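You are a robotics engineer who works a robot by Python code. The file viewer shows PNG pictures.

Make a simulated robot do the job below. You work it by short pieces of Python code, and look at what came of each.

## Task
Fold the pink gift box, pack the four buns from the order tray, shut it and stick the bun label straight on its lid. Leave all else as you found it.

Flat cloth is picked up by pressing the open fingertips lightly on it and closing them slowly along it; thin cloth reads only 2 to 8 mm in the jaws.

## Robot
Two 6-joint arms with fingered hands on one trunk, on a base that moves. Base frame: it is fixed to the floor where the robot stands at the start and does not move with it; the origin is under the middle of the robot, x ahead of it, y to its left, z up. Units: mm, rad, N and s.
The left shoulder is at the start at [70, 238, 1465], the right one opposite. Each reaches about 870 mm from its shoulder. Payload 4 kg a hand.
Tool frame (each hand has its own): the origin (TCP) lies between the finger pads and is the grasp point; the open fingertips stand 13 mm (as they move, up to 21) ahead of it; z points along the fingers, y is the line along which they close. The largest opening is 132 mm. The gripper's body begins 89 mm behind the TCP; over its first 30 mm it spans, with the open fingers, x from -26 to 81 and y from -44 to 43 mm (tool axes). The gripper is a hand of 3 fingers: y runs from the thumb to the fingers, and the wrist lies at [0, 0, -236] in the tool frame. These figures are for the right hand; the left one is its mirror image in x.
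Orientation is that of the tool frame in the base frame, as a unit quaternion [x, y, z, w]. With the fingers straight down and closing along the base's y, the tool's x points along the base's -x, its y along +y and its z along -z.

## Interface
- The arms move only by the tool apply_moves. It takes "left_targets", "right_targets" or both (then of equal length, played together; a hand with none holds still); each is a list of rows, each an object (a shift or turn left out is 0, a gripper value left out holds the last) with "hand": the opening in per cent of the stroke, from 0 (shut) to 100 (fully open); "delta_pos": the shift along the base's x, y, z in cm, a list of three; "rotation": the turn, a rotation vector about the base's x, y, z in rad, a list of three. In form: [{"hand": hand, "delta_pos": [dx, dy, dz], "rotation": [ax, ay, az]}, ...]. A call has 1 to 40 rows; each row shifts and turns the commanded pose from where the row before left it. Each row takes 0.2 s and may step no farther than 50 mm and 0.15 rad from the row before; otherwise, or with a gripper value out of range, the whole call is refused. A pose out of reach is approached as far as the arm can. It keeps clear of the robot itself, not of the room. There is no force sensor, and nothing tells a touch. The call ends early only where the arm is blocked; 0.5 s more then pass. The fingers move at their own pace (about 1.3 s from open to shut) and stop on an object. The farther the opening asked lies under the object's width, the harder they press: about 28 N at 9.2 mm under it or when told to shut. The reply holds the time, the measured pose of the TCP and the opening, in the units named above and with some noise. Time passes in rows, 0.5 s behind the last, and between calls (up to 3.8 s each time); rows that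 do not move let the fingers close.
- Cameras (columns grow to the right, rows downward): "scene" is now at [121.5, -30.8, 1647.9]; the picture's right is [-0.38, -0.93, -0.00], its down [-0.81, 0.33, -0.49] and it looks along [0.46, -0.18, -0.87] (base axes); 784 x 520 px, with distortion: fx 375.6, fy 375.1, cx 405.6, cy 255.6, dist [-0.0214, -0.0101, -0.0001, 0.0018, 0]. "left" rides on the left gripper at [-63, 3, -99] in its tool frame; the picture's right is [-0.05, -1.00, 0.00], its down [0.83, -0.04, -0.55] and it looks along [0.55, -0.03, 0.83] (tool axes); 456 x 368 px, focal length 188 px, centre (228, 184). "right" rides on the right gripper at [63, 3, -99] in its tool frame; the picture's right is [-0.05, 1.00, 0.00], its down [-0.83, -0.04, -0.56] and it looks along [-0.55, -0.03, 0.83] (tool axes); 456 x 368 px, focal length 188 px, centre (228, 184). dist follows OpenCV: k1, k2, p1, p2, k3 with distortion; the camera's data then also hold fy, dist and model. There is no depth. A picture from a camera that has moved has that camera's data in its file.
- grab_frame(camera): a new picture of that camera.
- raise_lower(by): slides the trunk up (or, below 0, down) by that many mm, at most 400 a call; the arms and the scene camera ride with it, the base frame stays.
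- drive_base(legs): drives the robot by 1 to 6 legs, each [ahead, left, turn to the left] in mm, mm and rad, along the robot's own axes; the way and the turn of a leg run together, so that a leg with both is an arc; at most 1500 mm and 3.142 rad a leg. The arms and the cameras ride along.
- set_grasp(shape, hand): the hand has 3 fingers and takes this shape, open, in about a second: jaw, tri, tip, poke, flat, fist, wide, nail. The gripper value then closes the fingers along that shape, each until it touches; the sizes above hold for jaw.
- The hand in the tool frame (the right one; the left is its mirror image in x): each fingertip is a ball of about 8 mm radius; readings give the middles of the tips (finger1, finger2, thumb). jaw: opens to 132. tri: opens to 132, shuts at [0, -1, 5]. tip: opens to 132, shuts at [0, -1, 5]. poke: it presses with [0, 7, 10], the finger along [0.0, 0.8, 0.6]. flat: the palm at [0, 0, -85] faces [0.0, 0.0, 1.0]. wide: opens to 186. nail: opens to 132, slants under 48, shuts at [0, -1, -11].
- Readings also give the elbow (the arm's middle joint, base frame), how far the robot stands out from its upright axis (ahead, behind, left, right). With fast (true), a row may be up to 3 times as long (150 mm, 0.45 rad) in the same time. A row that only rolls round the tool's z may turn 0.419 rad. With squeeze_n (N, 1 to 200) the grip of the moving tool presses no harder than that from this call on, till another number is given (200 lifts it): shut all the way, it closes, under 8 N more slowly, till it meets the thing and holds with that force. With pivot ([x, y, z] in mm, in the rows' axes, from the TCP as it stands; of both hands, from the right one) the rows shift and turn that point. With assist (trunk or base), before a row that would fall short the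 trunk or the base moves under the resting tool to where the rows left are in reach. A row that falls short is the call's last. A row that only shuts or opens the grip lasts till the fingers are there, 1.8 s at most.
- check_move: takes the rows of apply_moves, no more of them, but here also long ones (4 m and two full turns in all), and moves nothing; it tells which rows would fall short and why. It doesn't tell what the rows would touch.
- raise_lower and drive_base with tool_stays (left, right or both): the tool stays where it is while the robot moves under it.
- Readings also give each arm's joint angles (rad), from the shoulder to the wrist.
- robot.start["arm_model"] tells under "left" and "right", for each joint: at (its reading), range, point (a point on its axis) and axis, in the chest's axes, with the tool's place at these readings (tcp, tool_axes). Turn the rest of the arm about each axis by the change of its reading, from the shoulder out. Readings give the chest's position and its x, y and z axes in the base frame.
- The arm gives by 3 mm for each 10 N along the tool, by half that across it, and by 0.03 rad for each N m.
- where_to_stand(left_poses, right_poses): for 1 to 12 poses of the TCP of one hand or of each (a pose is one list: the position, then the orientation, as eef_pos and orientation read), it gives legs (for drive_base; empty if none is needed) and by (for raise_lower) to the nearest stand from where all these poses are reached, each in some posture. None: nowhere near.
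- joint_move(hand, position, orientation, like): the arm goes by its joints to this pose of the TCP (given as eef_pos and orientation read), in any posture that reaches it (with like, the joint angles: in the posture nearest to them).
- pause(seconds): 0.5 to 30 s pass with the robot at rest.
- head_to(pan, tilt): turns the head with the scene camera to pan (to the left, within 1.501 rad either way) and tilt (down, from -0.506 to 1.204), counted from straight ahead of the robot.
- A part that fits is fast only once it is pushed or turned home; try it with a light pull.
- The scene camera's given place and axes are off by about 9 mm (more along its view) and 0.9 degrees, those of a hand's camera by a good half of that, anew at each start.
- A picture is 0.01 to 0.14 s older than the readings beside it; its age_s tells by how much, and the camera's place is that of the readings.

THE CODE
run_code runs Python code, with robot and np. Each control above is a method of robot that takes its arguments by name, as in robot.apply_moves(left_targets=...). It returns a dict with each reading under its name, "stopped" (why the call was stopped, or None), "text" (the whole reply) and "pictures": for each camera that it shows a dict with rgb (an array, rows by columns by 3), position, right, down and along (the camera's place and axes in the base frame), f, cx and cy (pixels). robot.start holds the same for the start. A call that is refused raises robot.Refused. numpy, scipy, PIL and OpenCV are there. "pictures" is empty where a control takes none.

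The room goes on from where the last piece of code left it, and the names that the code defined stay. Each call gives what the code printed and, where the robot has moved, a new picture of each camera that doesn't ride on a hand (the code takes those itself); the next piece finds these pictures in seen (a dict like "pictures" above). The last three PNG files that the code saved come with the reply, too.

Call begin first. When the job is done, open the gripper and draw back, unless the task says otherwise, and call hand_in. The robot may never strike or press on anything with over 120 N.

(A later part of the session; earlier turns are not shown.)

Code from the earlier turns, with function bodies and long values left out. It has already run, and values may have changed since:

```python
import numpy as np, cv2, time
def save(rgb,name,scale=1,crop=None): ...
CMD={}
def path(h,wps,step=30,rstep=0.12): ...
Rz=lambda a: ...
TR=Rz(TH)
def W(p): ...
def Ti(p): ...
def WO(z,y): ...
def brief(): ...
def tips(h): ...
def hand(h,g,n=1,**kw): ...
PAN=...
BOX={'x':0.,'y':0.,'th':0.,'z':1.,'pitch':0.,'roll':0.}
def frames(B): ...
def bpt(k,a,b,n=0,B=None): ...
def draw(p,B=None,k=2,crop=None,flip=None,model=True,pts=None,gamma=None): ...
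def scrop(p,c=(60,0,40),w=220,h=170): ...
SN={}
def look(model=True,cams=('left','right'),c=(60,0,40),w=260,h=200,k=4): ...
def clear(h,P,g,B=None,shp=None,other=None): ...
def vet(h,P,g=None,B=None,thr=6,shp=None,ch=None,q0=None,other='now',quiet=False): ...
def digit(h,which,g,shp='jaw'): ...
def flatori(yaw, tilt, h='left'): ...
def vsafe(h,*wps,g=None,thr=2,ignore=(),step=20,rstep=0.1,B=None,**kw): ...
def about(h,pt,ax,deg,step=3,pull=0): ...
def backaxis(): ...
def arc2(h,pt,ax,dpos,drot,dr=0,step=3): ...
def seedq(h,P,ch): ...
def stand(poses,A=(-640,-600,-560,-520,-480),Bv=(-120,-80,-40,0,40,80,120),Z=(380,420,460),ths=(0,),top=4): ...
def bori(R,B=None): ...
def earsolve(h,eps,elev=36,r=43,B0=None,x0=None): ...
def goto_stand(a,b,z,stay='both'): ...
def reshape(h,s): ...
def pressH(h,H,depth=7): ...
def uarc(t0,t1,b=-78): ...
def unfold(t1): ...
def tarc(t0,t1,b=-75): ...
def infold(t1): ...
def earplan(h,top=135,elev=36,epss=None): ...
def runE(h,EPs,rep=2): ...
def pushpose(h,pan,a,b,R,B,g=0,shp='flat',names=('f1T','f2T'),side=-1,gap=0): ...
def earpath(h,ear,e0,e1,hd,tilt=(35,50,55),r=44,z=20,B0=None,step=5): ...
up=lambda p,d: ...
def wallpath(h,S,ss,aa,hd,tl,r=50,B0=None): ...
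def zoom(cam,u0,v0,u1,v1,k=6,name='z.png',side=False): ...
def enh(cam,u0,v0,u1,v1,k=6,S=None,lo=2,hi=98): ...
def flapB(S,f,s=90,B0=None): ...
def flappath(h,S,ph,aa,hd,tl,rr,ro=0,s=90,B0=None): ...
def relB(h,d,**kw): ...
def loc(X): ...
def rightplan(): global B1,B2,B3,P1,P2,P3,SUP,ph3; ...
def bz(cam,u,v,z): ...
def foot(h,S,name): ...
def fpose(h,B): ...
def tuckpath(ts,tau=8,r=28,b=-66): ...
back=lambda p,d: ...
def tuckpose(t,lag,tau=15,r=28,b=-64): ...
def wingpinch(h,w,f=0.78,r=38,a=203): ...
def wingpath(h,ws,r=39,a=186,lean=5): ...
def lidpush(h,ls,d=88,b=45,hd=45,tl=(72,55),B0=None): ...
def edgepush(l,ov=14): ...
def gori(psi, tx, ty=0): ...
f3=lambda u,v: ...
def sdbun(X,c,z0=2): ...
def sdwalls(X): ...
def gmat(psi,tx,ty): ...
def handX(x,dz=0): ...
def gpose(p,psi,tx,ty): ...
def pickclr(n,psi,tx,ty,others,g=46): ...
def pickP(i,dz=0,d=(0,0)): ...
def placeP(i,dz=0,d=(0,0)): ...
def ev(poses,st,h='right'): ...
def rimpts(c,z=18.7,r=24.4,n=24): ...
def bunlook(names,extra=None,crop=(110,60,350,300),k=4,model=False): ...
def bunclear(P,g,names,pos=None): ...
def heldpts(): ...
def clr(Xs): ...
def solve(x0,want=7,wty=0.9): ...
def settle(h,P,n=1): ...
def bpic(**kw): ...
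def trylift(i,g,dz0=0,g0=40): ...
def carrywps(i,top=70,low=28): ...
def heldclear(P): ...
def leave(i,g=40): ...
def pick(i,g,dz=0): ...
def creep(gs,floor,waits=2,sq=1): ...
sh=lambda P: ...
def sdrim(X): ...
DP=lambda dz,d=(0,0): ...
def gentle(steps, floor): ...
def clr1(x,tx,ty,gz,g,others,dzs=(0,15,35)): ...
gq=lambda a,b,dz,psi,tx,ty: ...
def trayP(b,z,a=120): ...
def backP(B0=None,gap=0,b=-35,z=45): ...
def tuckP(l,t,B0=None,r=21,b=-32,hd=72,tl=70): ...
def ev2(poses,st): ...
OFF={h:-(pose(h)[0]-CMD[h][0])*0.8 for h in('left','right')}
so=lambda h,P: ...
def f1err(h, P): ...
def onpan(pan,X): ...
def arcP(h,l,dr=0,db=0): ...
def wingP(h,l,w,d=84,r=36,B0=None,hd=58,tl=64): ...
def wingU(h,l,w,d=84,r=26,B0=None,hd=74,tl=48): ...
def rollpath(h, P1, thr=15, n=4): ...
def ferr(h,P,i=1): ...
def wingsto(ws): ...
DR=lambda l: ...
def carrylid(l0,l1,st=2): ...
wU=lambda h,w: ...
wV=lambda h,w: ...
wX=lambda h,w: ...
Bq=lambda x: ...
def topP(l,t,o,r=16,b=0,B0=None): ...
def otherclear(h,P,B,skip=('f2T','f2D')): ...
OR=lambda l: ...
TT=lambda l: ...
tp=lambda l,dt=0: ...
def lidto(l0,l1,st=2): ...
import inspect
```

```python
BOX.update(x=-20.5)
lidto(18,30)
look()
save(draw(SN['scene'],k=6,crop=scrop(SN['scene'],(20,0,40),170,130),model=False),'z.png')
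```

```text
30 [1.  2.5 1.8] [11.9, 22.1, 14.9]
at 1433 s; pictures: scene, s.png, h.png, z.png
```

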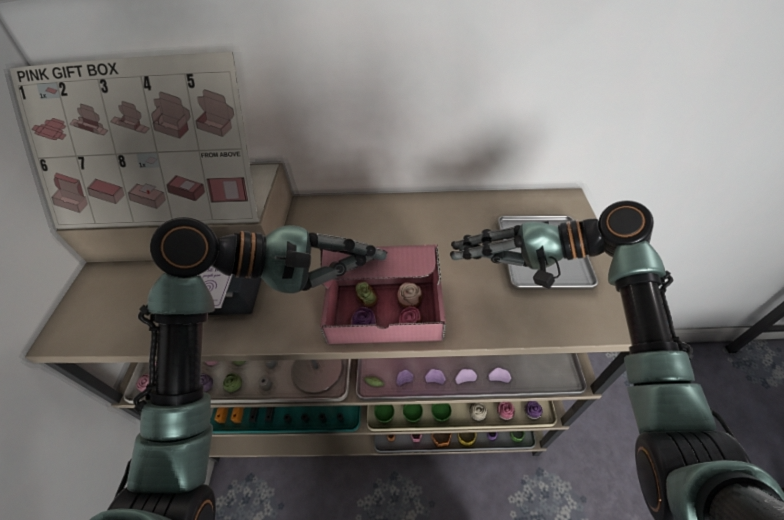

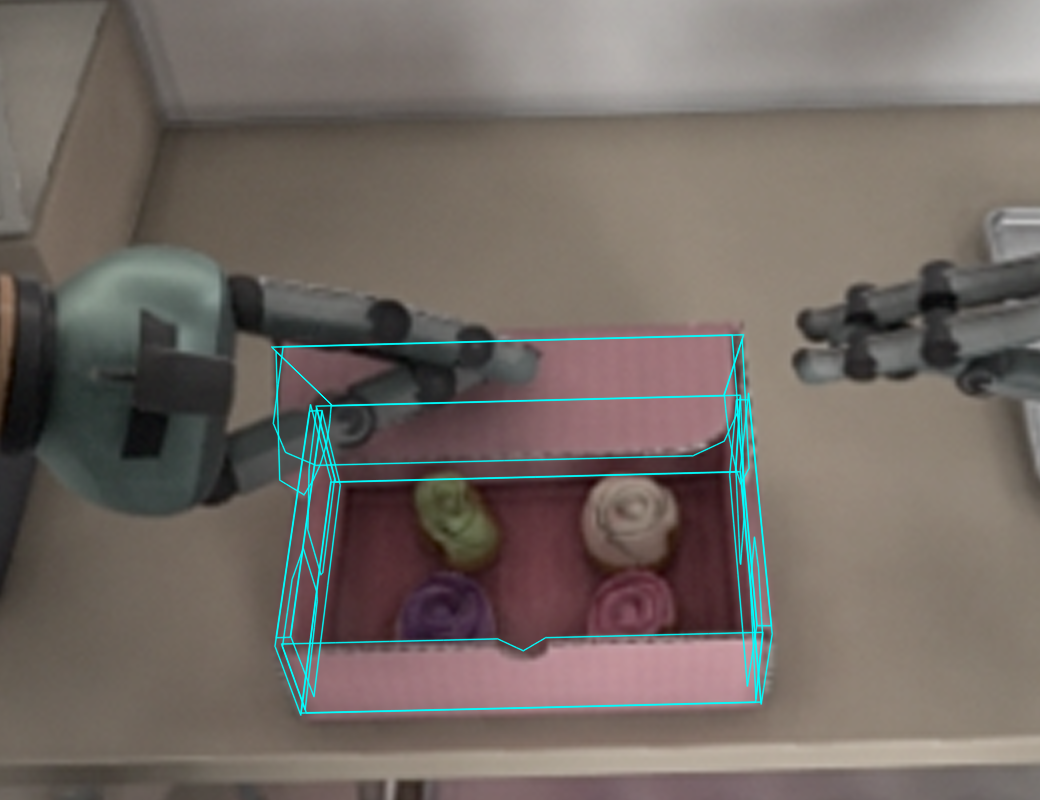

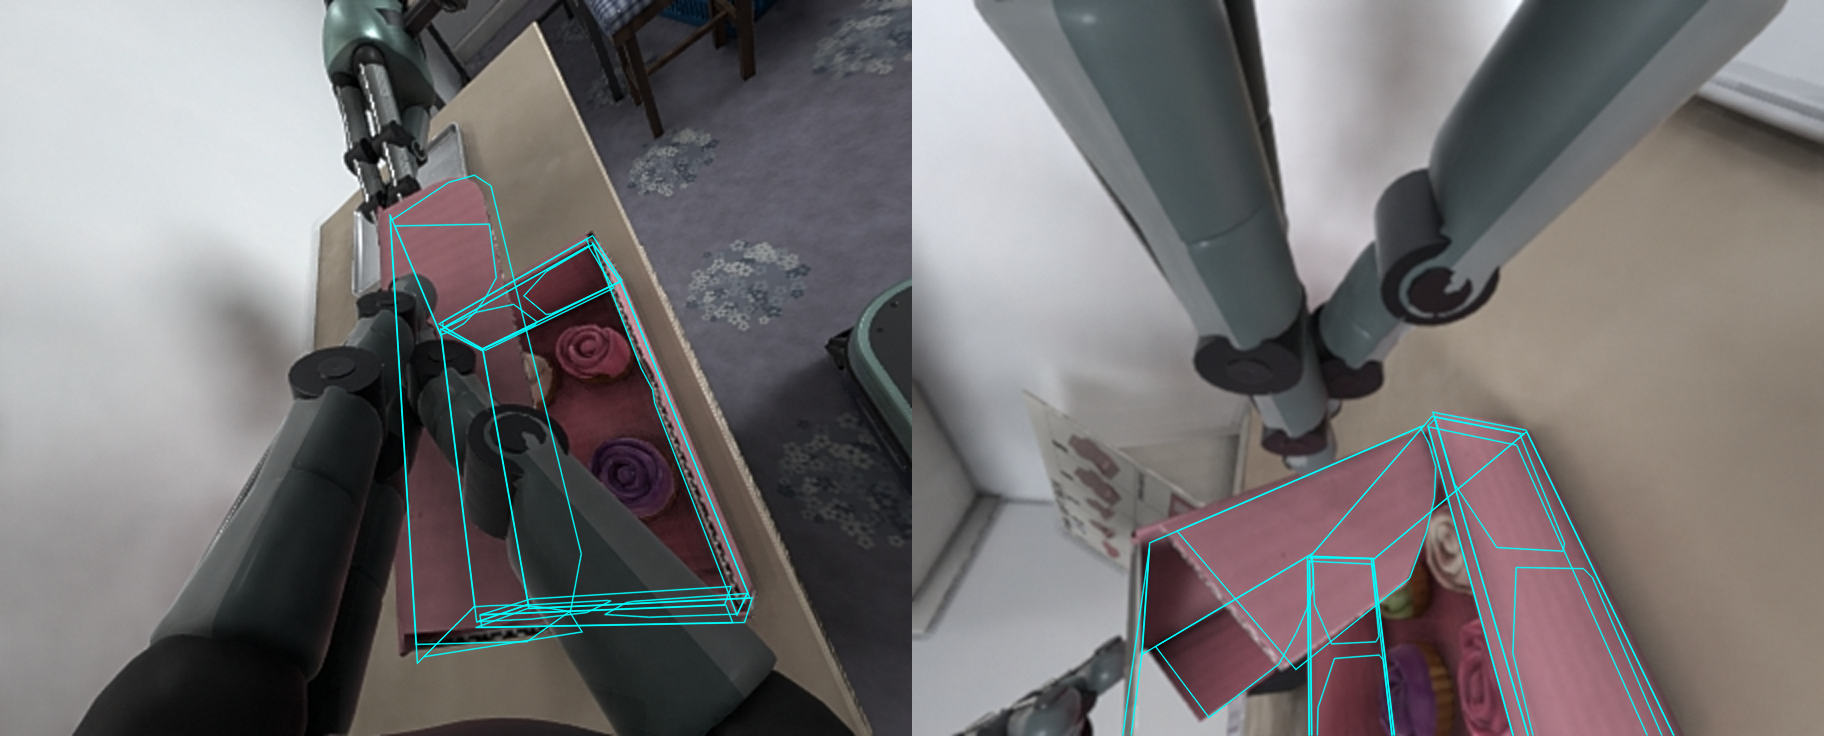

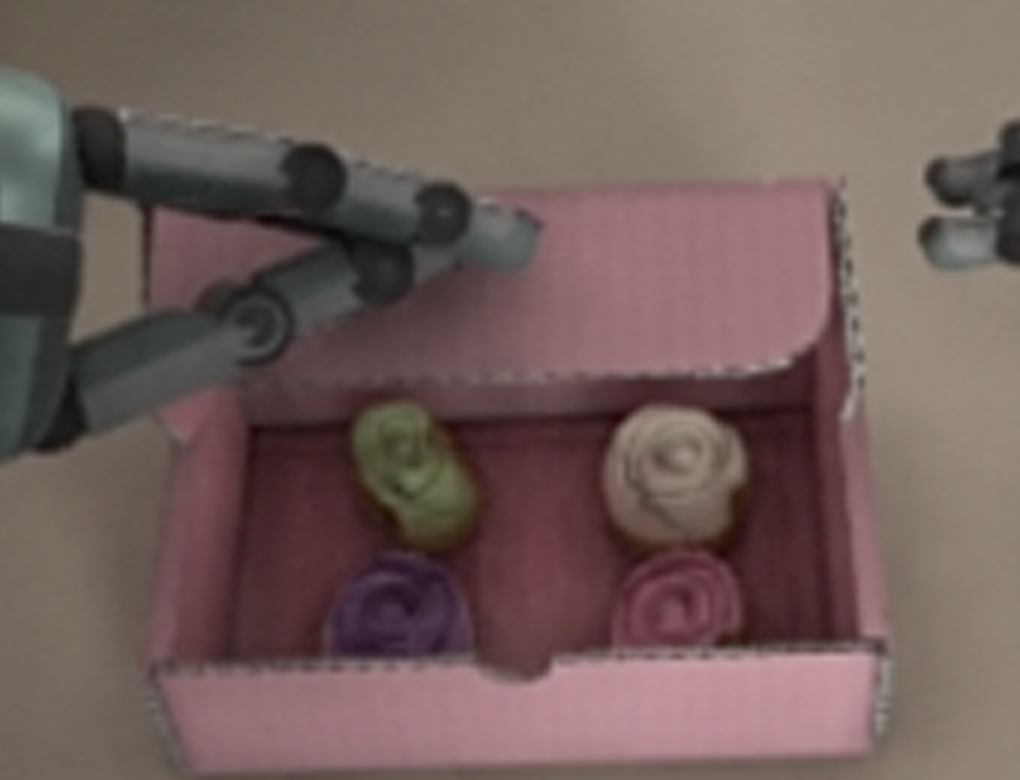

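```python
BOX.update(x=-21)
lidto(30,43)
look()
save(draw(SN['scene'],k=6,crop=scrop(SN['scene'],(10,0,40),170,130),model=False),'z.png')
```

```text
43 [-0.1  2.1  1.1] [11.9, 22.1, 14.9]
at 1436 s; pictures: scene, s.png, h.png, z.png
```

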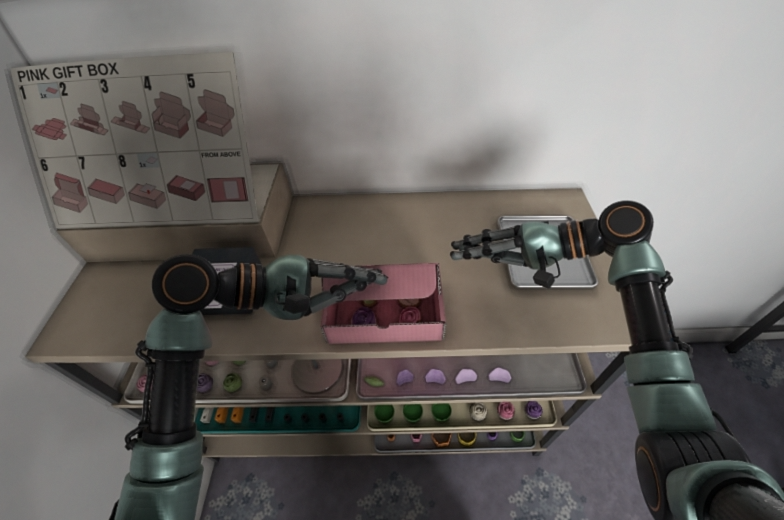

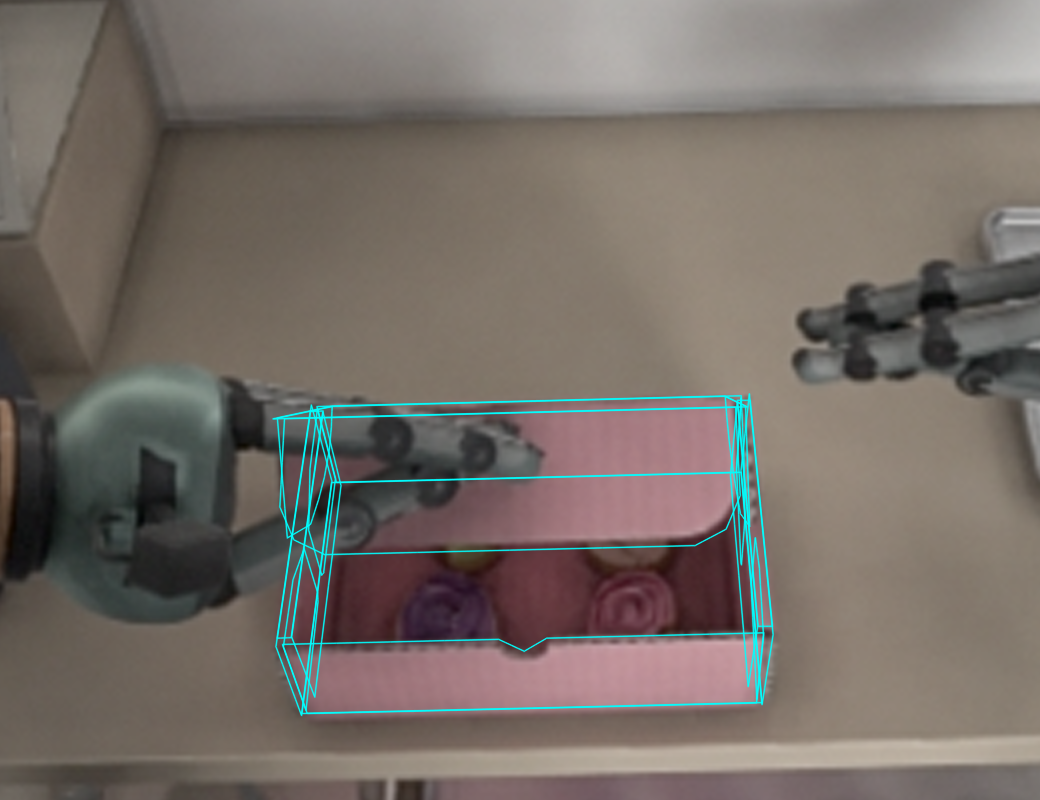

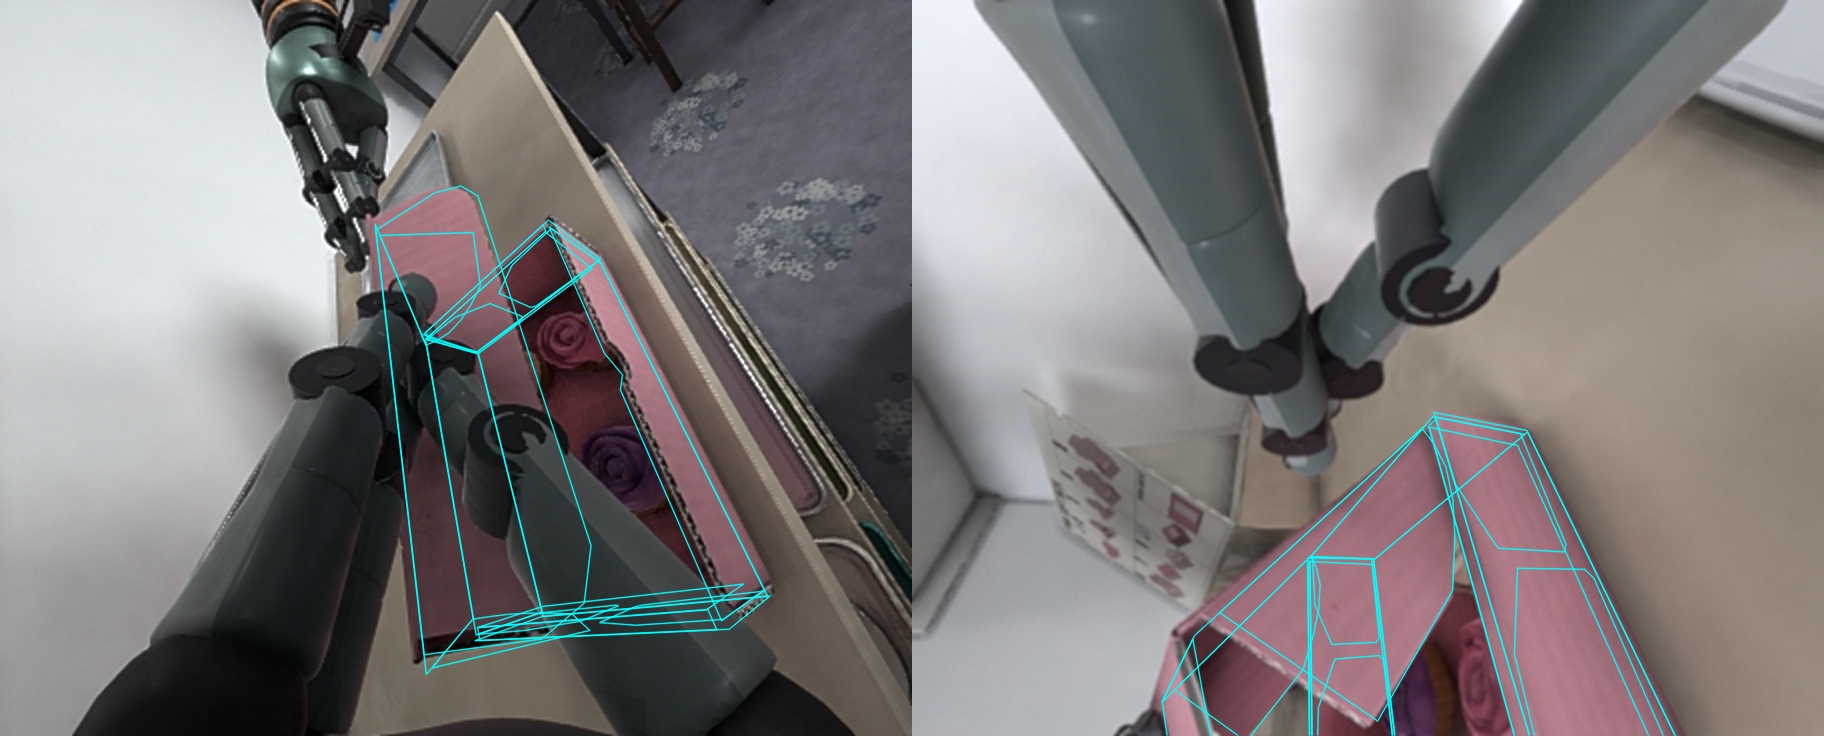

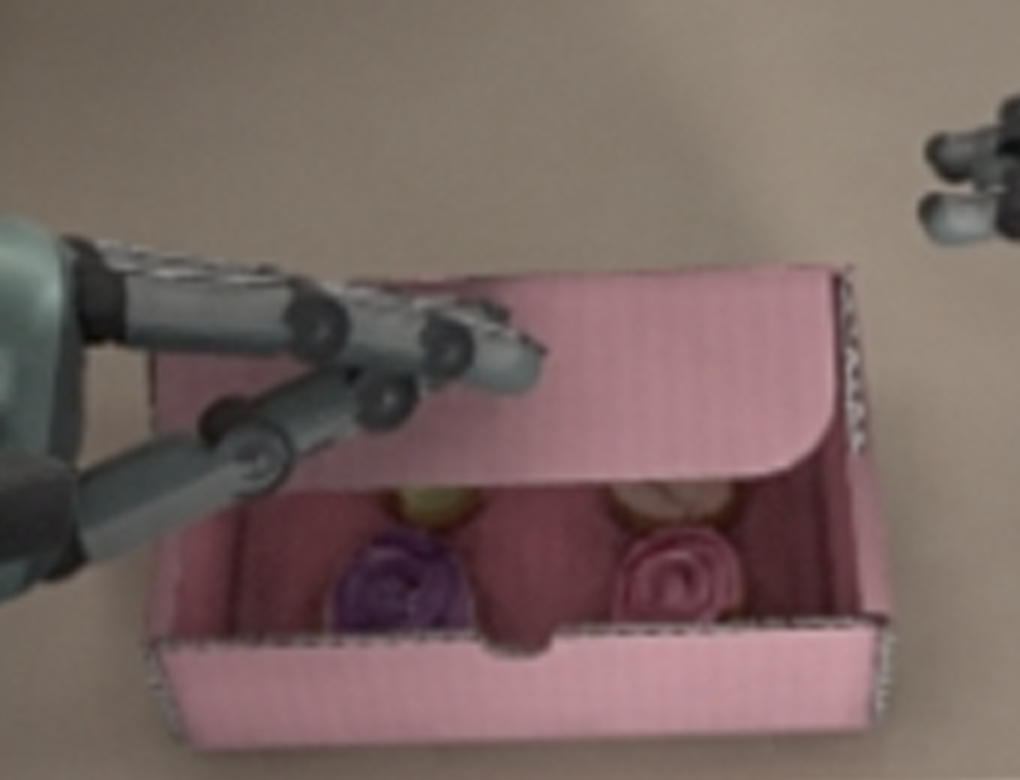

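```python
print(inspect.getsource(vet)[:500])
GH=43
print(digit('right','th',GH),digit('right','f2',GH))
def holdP(l,B0=None,hd=80,tl=66,bf=-38,zf=42,gapb=1.0,gapt=0,g=None):
    B0=B0 or BOX;g=GH if g is None else g
    B=dict(B0,lid=l);Rl,t=frames(B)['lid'];nl=-Rl[:,2]
    f2=digit('right','f2',g);th=digit('right','th',g)
    pf=bpt('B',64+zf,bf,-(9.3+gapb),B)
    def mk(ro):
        R=bori(flatori(hd,tl),B0)*Rz(ro);P=(W(pf)-R.apply(f2),R);return P
    def d(ro):
        P=mk(ro);return (Ti(P[0]+P[1].apply(th))-(Rl@[122.5,0,0]+t))@nl-9.3-gapt
    from scipy.optimize import brentq
    ros=np.radians(np.arange(60,200,5));best=None
    for sg in(1,-1):
      for r0,r1 in zip(ros[:-1]*sg,ros[1:]*sg):
        if d(r0)*d(r1)<0:
            ro=brentq(d,r0,r1);P=mk(ro);x=Ti(P[0]+P[1].apply(th))
            if x[0]<pf[0] and x[2]>55: return P
    return None
for hd,tl in((80,66),(90,66),(70,66),(80,55),(90,55)):
    Ps=[holdP(l,hd=hd,tl=tl) for l in (43,52,62,75,90)]
    print(hd,tl,[loc(Ti(P[0]+P[1].apply(digit('right','th',GH)))).round(0) for P in Ps])
    print('  ',ev(Ps,(-545,-44,421,0)),[{k:(round(v[0]),v[1]) for k,v in clear('right',P,GH,dict(BOX,lid=l),'jaw').items() if v[0]<6} for P,l in zip(Ps,(43,52,62,75,90))][::2])
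```

```text
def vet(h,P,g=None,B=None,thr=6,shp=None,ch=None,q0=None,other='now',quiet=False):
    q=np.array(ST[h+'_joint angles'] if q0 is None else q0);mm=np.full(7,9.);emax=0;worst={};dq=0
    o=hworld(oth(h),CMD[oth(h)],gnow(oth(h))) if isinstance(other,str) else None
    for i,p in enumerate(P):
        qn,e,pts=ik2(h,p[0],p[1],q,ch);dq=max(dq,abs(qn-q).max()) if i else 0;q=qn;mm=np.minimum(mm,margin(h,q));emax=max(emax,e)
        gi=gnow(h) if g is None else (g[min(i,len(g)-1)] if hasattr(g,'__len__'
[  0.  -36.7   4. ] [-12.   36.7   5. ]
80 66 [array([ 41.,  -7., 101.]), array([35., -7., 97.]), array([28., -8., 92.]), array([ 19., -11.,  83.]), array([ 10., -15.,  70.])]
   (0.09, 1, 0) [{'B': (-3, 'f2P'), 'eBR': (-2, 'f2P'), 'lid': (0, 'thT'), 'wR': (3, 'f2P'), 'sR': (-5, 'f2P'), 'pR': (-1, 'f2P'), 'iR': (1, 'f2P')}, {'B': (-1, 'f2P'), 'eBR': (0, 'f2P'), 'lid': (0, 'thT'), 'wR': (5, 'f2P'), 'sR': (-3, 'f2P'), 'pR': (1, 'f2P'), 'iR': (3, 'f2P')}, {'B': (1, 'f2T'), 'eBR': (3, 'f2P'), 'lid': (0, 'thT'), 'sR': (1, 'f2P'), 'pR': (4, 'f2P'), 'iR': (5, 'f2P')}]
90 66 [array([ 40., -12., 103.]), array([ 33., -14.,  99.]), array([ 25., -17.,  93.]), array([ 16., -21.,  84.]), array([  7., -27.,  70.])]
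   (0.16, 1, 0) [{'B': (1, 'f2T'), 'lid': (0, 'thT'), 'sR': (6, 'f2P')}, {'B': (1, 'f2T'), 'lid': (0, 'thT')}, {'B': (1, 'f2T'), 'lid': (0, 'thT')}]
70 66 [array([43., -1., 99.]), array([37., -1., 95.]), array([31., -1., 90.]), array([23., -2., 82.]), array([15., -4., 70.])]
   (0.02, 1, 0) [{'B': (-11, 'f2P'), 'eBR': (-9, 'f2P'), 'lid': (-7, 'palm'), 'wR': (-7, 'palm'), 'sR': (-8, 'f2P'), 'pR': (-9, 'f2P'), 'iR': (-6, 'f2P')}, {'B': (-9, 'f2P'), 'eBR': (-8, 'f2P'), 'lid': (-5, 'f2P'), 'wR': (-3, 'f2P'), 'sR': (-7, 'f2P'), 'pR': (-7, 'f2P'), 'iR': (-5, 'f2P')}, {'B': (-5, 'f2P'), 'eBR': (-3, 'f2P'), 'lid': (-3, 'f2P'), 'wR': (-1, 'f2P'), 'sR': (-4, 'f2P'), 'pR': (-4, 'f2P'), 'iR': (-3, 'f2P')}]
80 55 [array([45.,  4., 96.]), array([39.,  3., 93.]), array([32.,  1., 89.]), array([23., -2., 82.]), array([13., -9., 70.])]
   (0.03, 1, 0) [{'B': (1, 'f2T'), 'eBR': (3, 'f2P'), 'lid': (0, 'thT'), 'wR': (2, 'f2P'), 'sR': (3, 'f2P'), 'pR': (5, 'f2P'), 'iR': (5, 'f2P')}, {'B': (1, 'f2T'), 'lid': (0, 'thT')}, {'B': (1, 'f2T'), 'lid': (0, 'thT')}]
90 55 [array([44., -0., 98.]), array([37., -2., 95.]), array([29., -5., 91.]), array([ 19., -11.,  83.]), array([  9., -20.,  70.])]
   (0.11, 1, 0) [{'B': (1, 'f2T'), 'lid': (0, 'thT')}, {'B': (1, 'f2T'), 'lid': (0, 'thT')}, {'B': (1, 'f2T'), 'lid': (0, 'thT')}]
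at 1436 s; pictures: none, as the robot has not moved
```

```python
for g in (52,60):
  for hd,tl in((91,66),(91,72),(91,78)):
    Ls=(43,52,62,75,90)
    Ps=[holdP(l,hd=hd,tl=tl,g=g,bf=-42,zf=40) for l in Ls]
    print(g,hd,tl,[loc(Ti(P[0]+P[1].apply(digit('right','th',g)))).round(0) for P in Ps])
    print('  ',ev(Ps,(-545,-44,421,0)),[{k:(round(v[0]),v[1]) for k,v in clear('right',P,g,dict(BOX,lid=l),'jaw').items() if v[0]<8} for P,l in zip(Ps,Ls)][::2])
print(ev([tuckP(l,t) for l,t in((60,70),(62,105),(72,105))],(-545,-44,421,0),'left'))
```

```text
52 91 66 [array([ 33., -13., 110.]), array([ 25., -15., 105.]), array([ 16., -18.,  98.]), array([  5., -23.,  87.]), array([ -4., -31.,  71.])]
   (0.17, 1, 0) [{'B': (1, 'f2T'), 'eBR': (7, 'f2P'), 'lid': (0, 'thT'), 'sR': (5, 'f2P')}, {'B': (1, 'f2T'), 'eBR': (8, 'f2P'), 'lid': (0, 'thT'), 'sR': (6, 'f2P')}, {'B': (1, 'f2T'), 'lid': (0, 'thT'), 'sR': (7, 'f2P')}]
52 91 72 [array([ 32., -20., 112.]), array([ 23., -22., 106.]), array([ 15., -25.,  99.]), array([  4., -29.,  88.]), array([ -5., -34.,  71.])]
   (0.19, 1, 0) [{'B': (1, 'f2T'), 'eBR': (7, 'f2P'), 'lid': (0, 'thT'), 'sR': (5, 'f2P')}, {'B': (1, 'f2T'), 'eBR': (7, 'f2P'), 'lid': (0, 'thT'), 'sR': (6, 'f2P')}, {'B': (1, 'f2T'), 'lid': (0, 'thT'), 'sR': (7, 'f2P')}]
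52 91 78 [array([ 31., -28., 113.]), array([ 22., -30., 107.]), array([ 14., -31., 100.]), array([  4., -34.,  88.]), array([ -5., -38.,  71.])]
   (0.22, 1, 0) [{'B': (1, 'f2T'), 'eBR': (8, 'f2P'), 'lid': (0, 'thT'), 'sR': (6, 'f2P')}, {'B': (1, 'f2T'), 'lid': (0, 'thT'), 'sR': (7, 'f2P')}, {'B': (1, 'f2T'), 'lid': (0, 'thT'), 'sR': (8, 'f2P')}]
60 91 66 [array([ 27.,  -9., 117.]), array([ 17., -12., 112.]), array([  7., -16., 103.]), array([ -5., -22.,  90.]), array([-15., -31.,  71.])]
   (0.16, 1, 0) [{'B': (1, 'f2T'), 'eBR': (5, 'f2P'), 'lid': (0, 'thT'), 'sR': (3, 'f2P'), 'pR': (7, 'f2P')}, {'B': (1, 'f2T'), 'eBR': (6, 'f2P'), 'lid': (0, 'thT'), 'sR': (4, 'f2P'), 'pR': (7, 'f2P')}, {'B': (1, 'f2T'), 'eBR': (7, 'f2P'), 'lid': (0, 'thT'), 'sR': (4, 'f2P'), 'pR': (8, 'f2P')}]
60 91 72 [array([ 25., -18., 119.]), array([ 16., -20., 113.]), array([  6., -23., 104.]), array([ -6., -28.,  91.]), array([-16., -34.,  71.])]
   (0.19, 1, 0) [{'B': (1, 'f2T'), 'eBR': (4, 'f2P'), 'lid': (0, 'thT'), 'sR': (2, 'f2P'), 'pR': (6, 'f2P')}, {'B': (1, 'f2T'), 'eBR': (5, 'f2P'), 'lid': (0, 'thT'), 'sR': (3, 'f2P'), 'pR': (6, 'f2P')}, {'B': (1, 'f2T'), 'eBR': (5, 'f2P'), 'lid': (0, 'thT'), 'sR': (3, 'f2P'), 'pR': (7, 'f2P')}]
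60 91 78 [array([ 24., -27., 121.]), array([ 14., -28., 114.]), array([  5., -30., 105.]), array([ -6., -33.,  91.]), array([-16., -38.,  71.])]
   (0.21, 1, 0) [{'B': (1, 'f2T'), 'eBR': (5, 'f2P'), 'lid': (0, 'thT'), 'sR': (3, 'f2P')}, {'B': (1, 'f2T'), 'eBR': (5, 'f2P'), 'lid': (0, 'thT'), 'sR': (4, 'f2P')}, {'B': (1, 'f2T'), 'eBR': (5, 'f2P'), 'lid': (0, 'thT'), 'sR': (4, 'f2P')}]
(0.19, 1, 0)
at 1436 s; pictures: none, as the robot has not moved
```

```python
GH=54
vsafe('right',up(CMD['right'],(-30,-70,70)),thr=8)
reshape('right','jaw')
hand('right',GH,1,squeeze_n=200)
HP=lambda l,**k:holdP(l,**{**dict(hd=93,tl=74,bf=-42,zf=42),**k})
H0=HP(43,gapb=8,gapt=8)
# view pose: camera in front-right of the box, looking into it
Rv=WO([0.35,0.93,0.1],[0.93,-0.35,0])
print(TR.inv().apply(Rv.apply([1,0,0])))
Pv=(W([-125,-110,85]),Rv)
print(ev([Pv],(-545,-44,421,0)))
vet('right',path('right',[Pv],20,0.1),thr=15)
brief()
```

```text
right n 6 ikerr 0.0 margin [1.52 0.44 0.86 1.24 0.43 1.8 ] dq 0.05 qend [ 0.37  0.5   1.65  1.62 -1.57 -1.09] {}
[-0.04 -0.09  0.99]
(0.33, 1, 0)
right n 17 ikerr 0.2 margin [0.94 0.33 0.77 1.   0.45 1.98] dq 0.07 qend [-0.22  0.16  1.74  1.86 -1.2  -0.09] {'F': (11.8, 'f2T', 16), 'eFR': (13.0, 'f2T', 16), 'sR': (8.0, 'f2T', 16), 'pR': (8.0, 'f2T', 16), 'iR': (12.6, 'f2T', 16)}
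l [-80.7  11.1 151.3] z [ 0.24 -0.87 -0.42] y [ 0.61 -0.2   0.77] w 0.0 err [-1.5  1.  -0.7] 0.004 j [ 0.08  0.14  2.07  1.19 -1.53 -0.35]
r [ -21.5 -225.6  184.9] z [ 0.16  0.9  -0.41] y [0.07 0.4  0.91] w 72.1 err [-1.5 -0.6 -0.1] 0.003 j [ 0.35  0.5   1.69  1.62 -1.56 -1.07]
at 1442 s; pictures: scene
```

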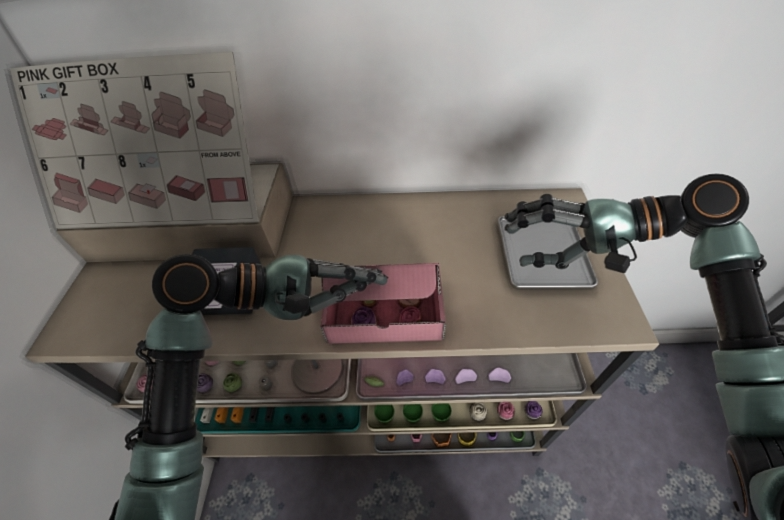

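```python
Pv=(W([-175,-115,58]),Rv)
vsafe('right',(W([-160,-170,130]),Rv),Pv,thr=12)
look(cams=('right',),model=False)
save(draw(SN['right'],k=4,model=False),'z.png')
```

```text
right n 22 ikerr 0.0 margin [0.79 0.34 0.58 0.71 0.45 1.99] dq 0.07 qend [-0.35  0.19  1.76  1.92 -1.21 -0.22] {}
at 1447 s; pictures: scene, s.png, h.png, z.png
```

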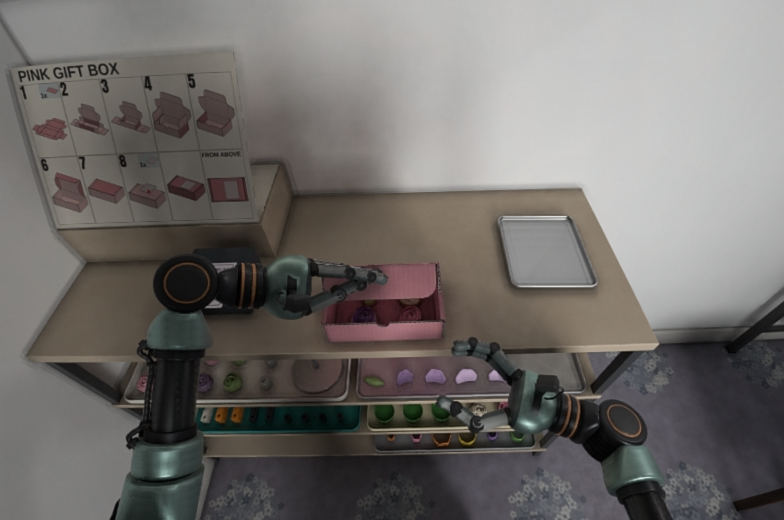

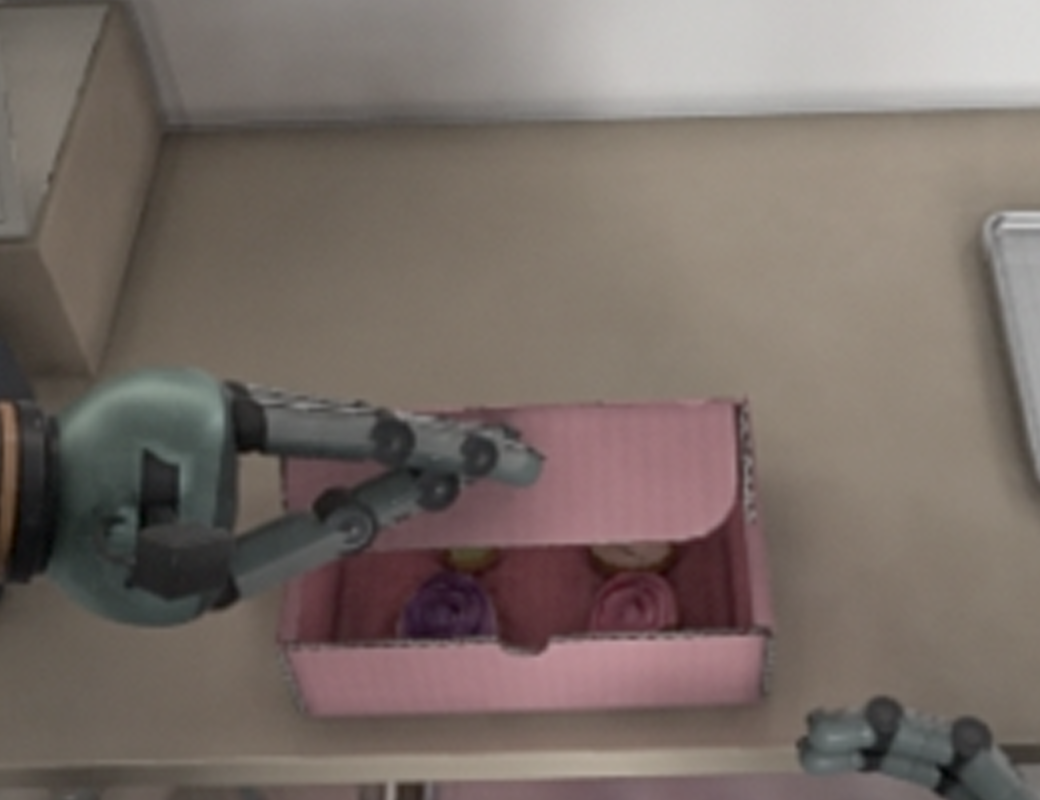

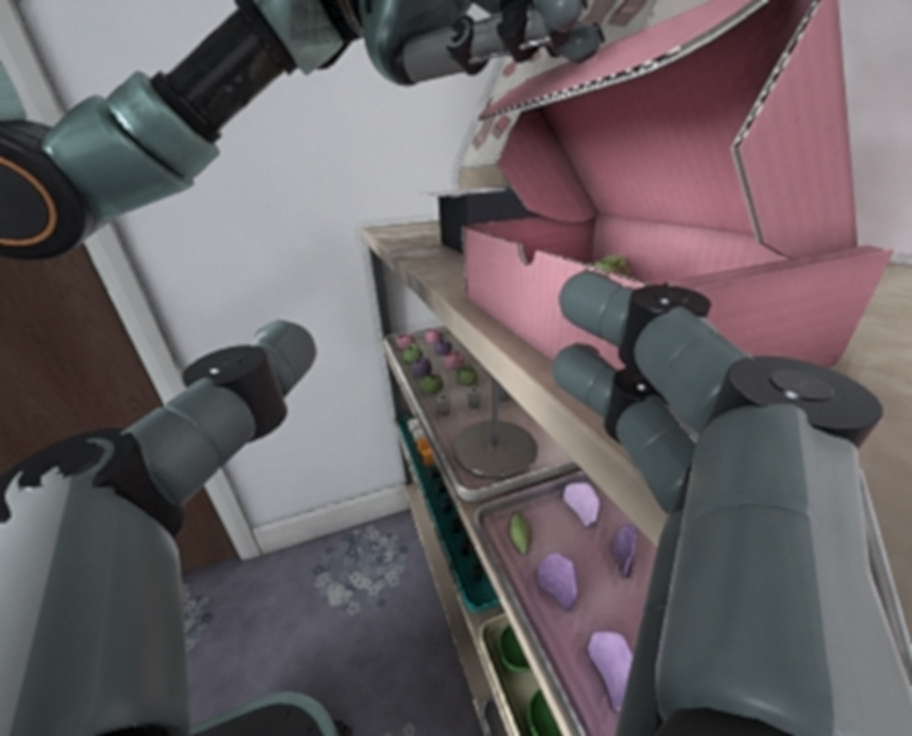

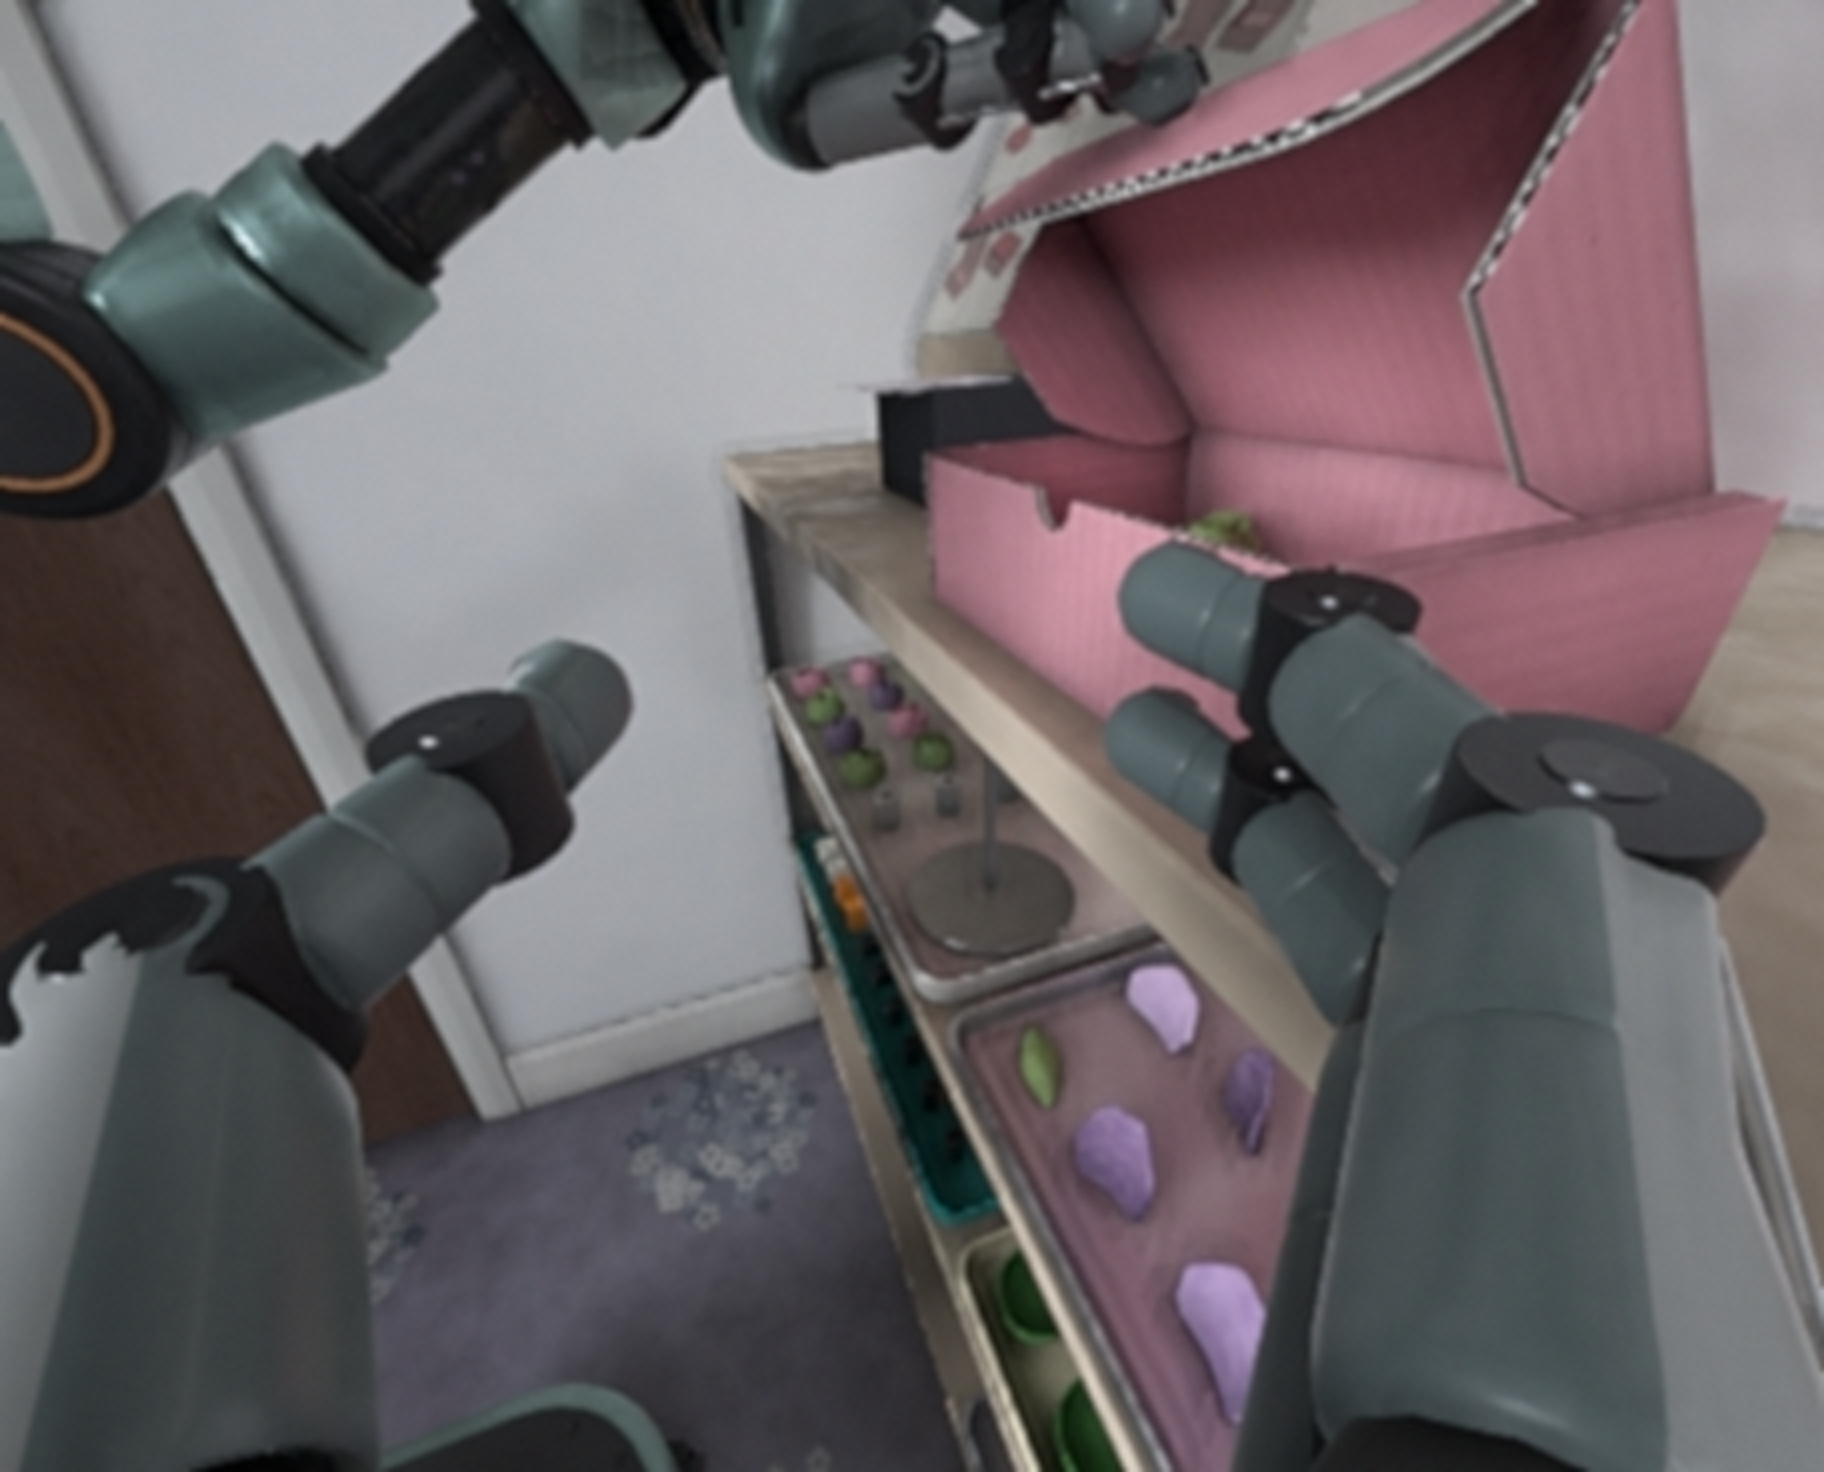

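```python
look(cams=('left','right'))
```

```text
at 1447 s; pictures: s.png, h.png
```

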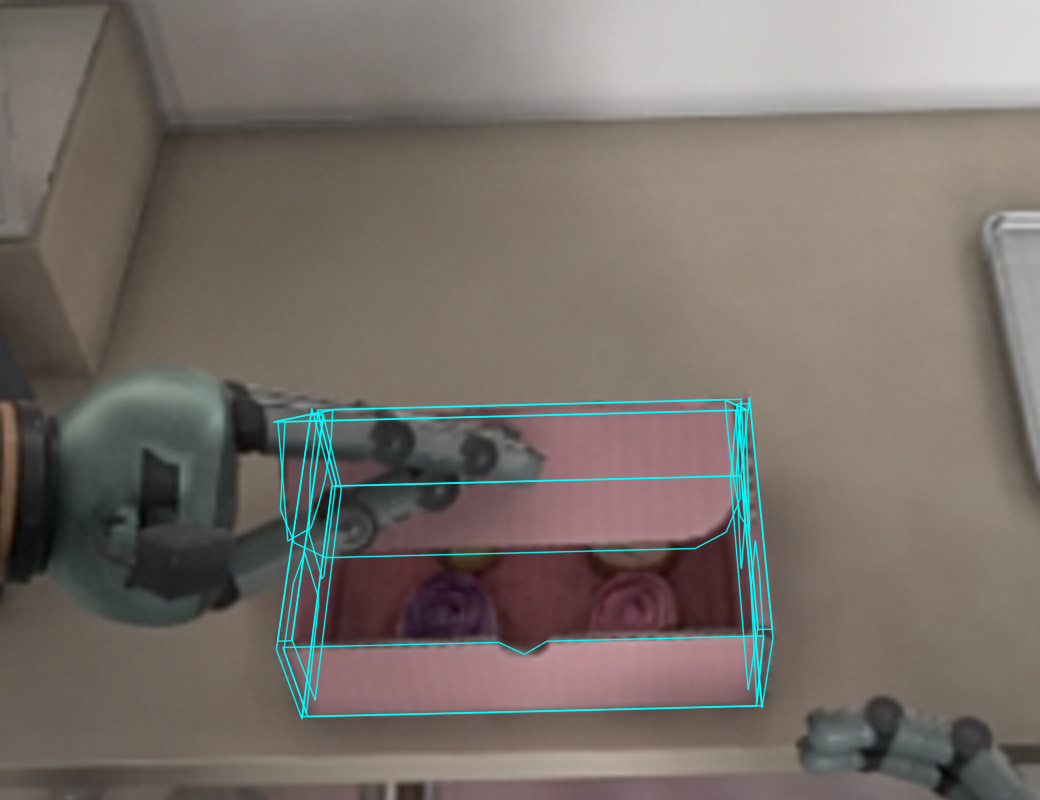

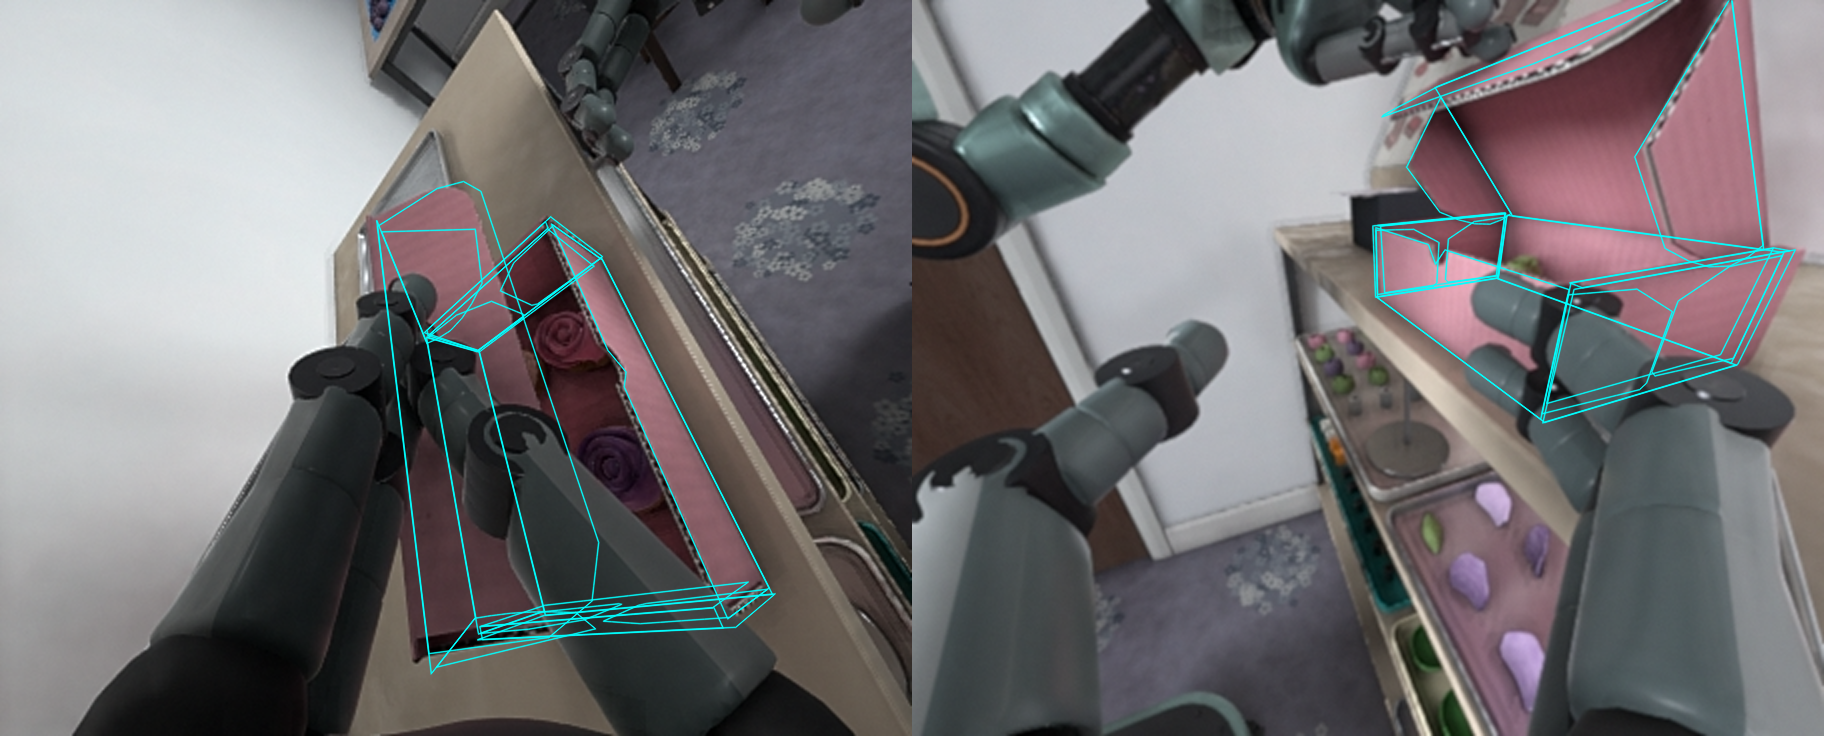

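```python
BOX.update(x=-17,lid=43,tuck=72)
H0=HP(43,gapb=9,gapt=9)
H1=up(H0,(8,-95,12))
vsafe('right',(W([-150,-185,125]),Rv),H1,H0,thr=7)
print(settle('right',H0))
look()
print(loc(tips('right')).round(1))
```

```text
right n 22 ikerr 0.1 margin [0.81 0.25 0.36 0.67 0.3  2.15] dq 0.26 qend [ 0.71 -0.03  0.79  1.27 -1.59  0.85] {}
[0.1 0.8 1.3]
[[101.8 -35.9  58.2]
 [ 83.9 -40.6  44.3]
 [ 38.1 -22.1 118.5]]
at 1453 s; pictures: scene, s.png, h.png
```

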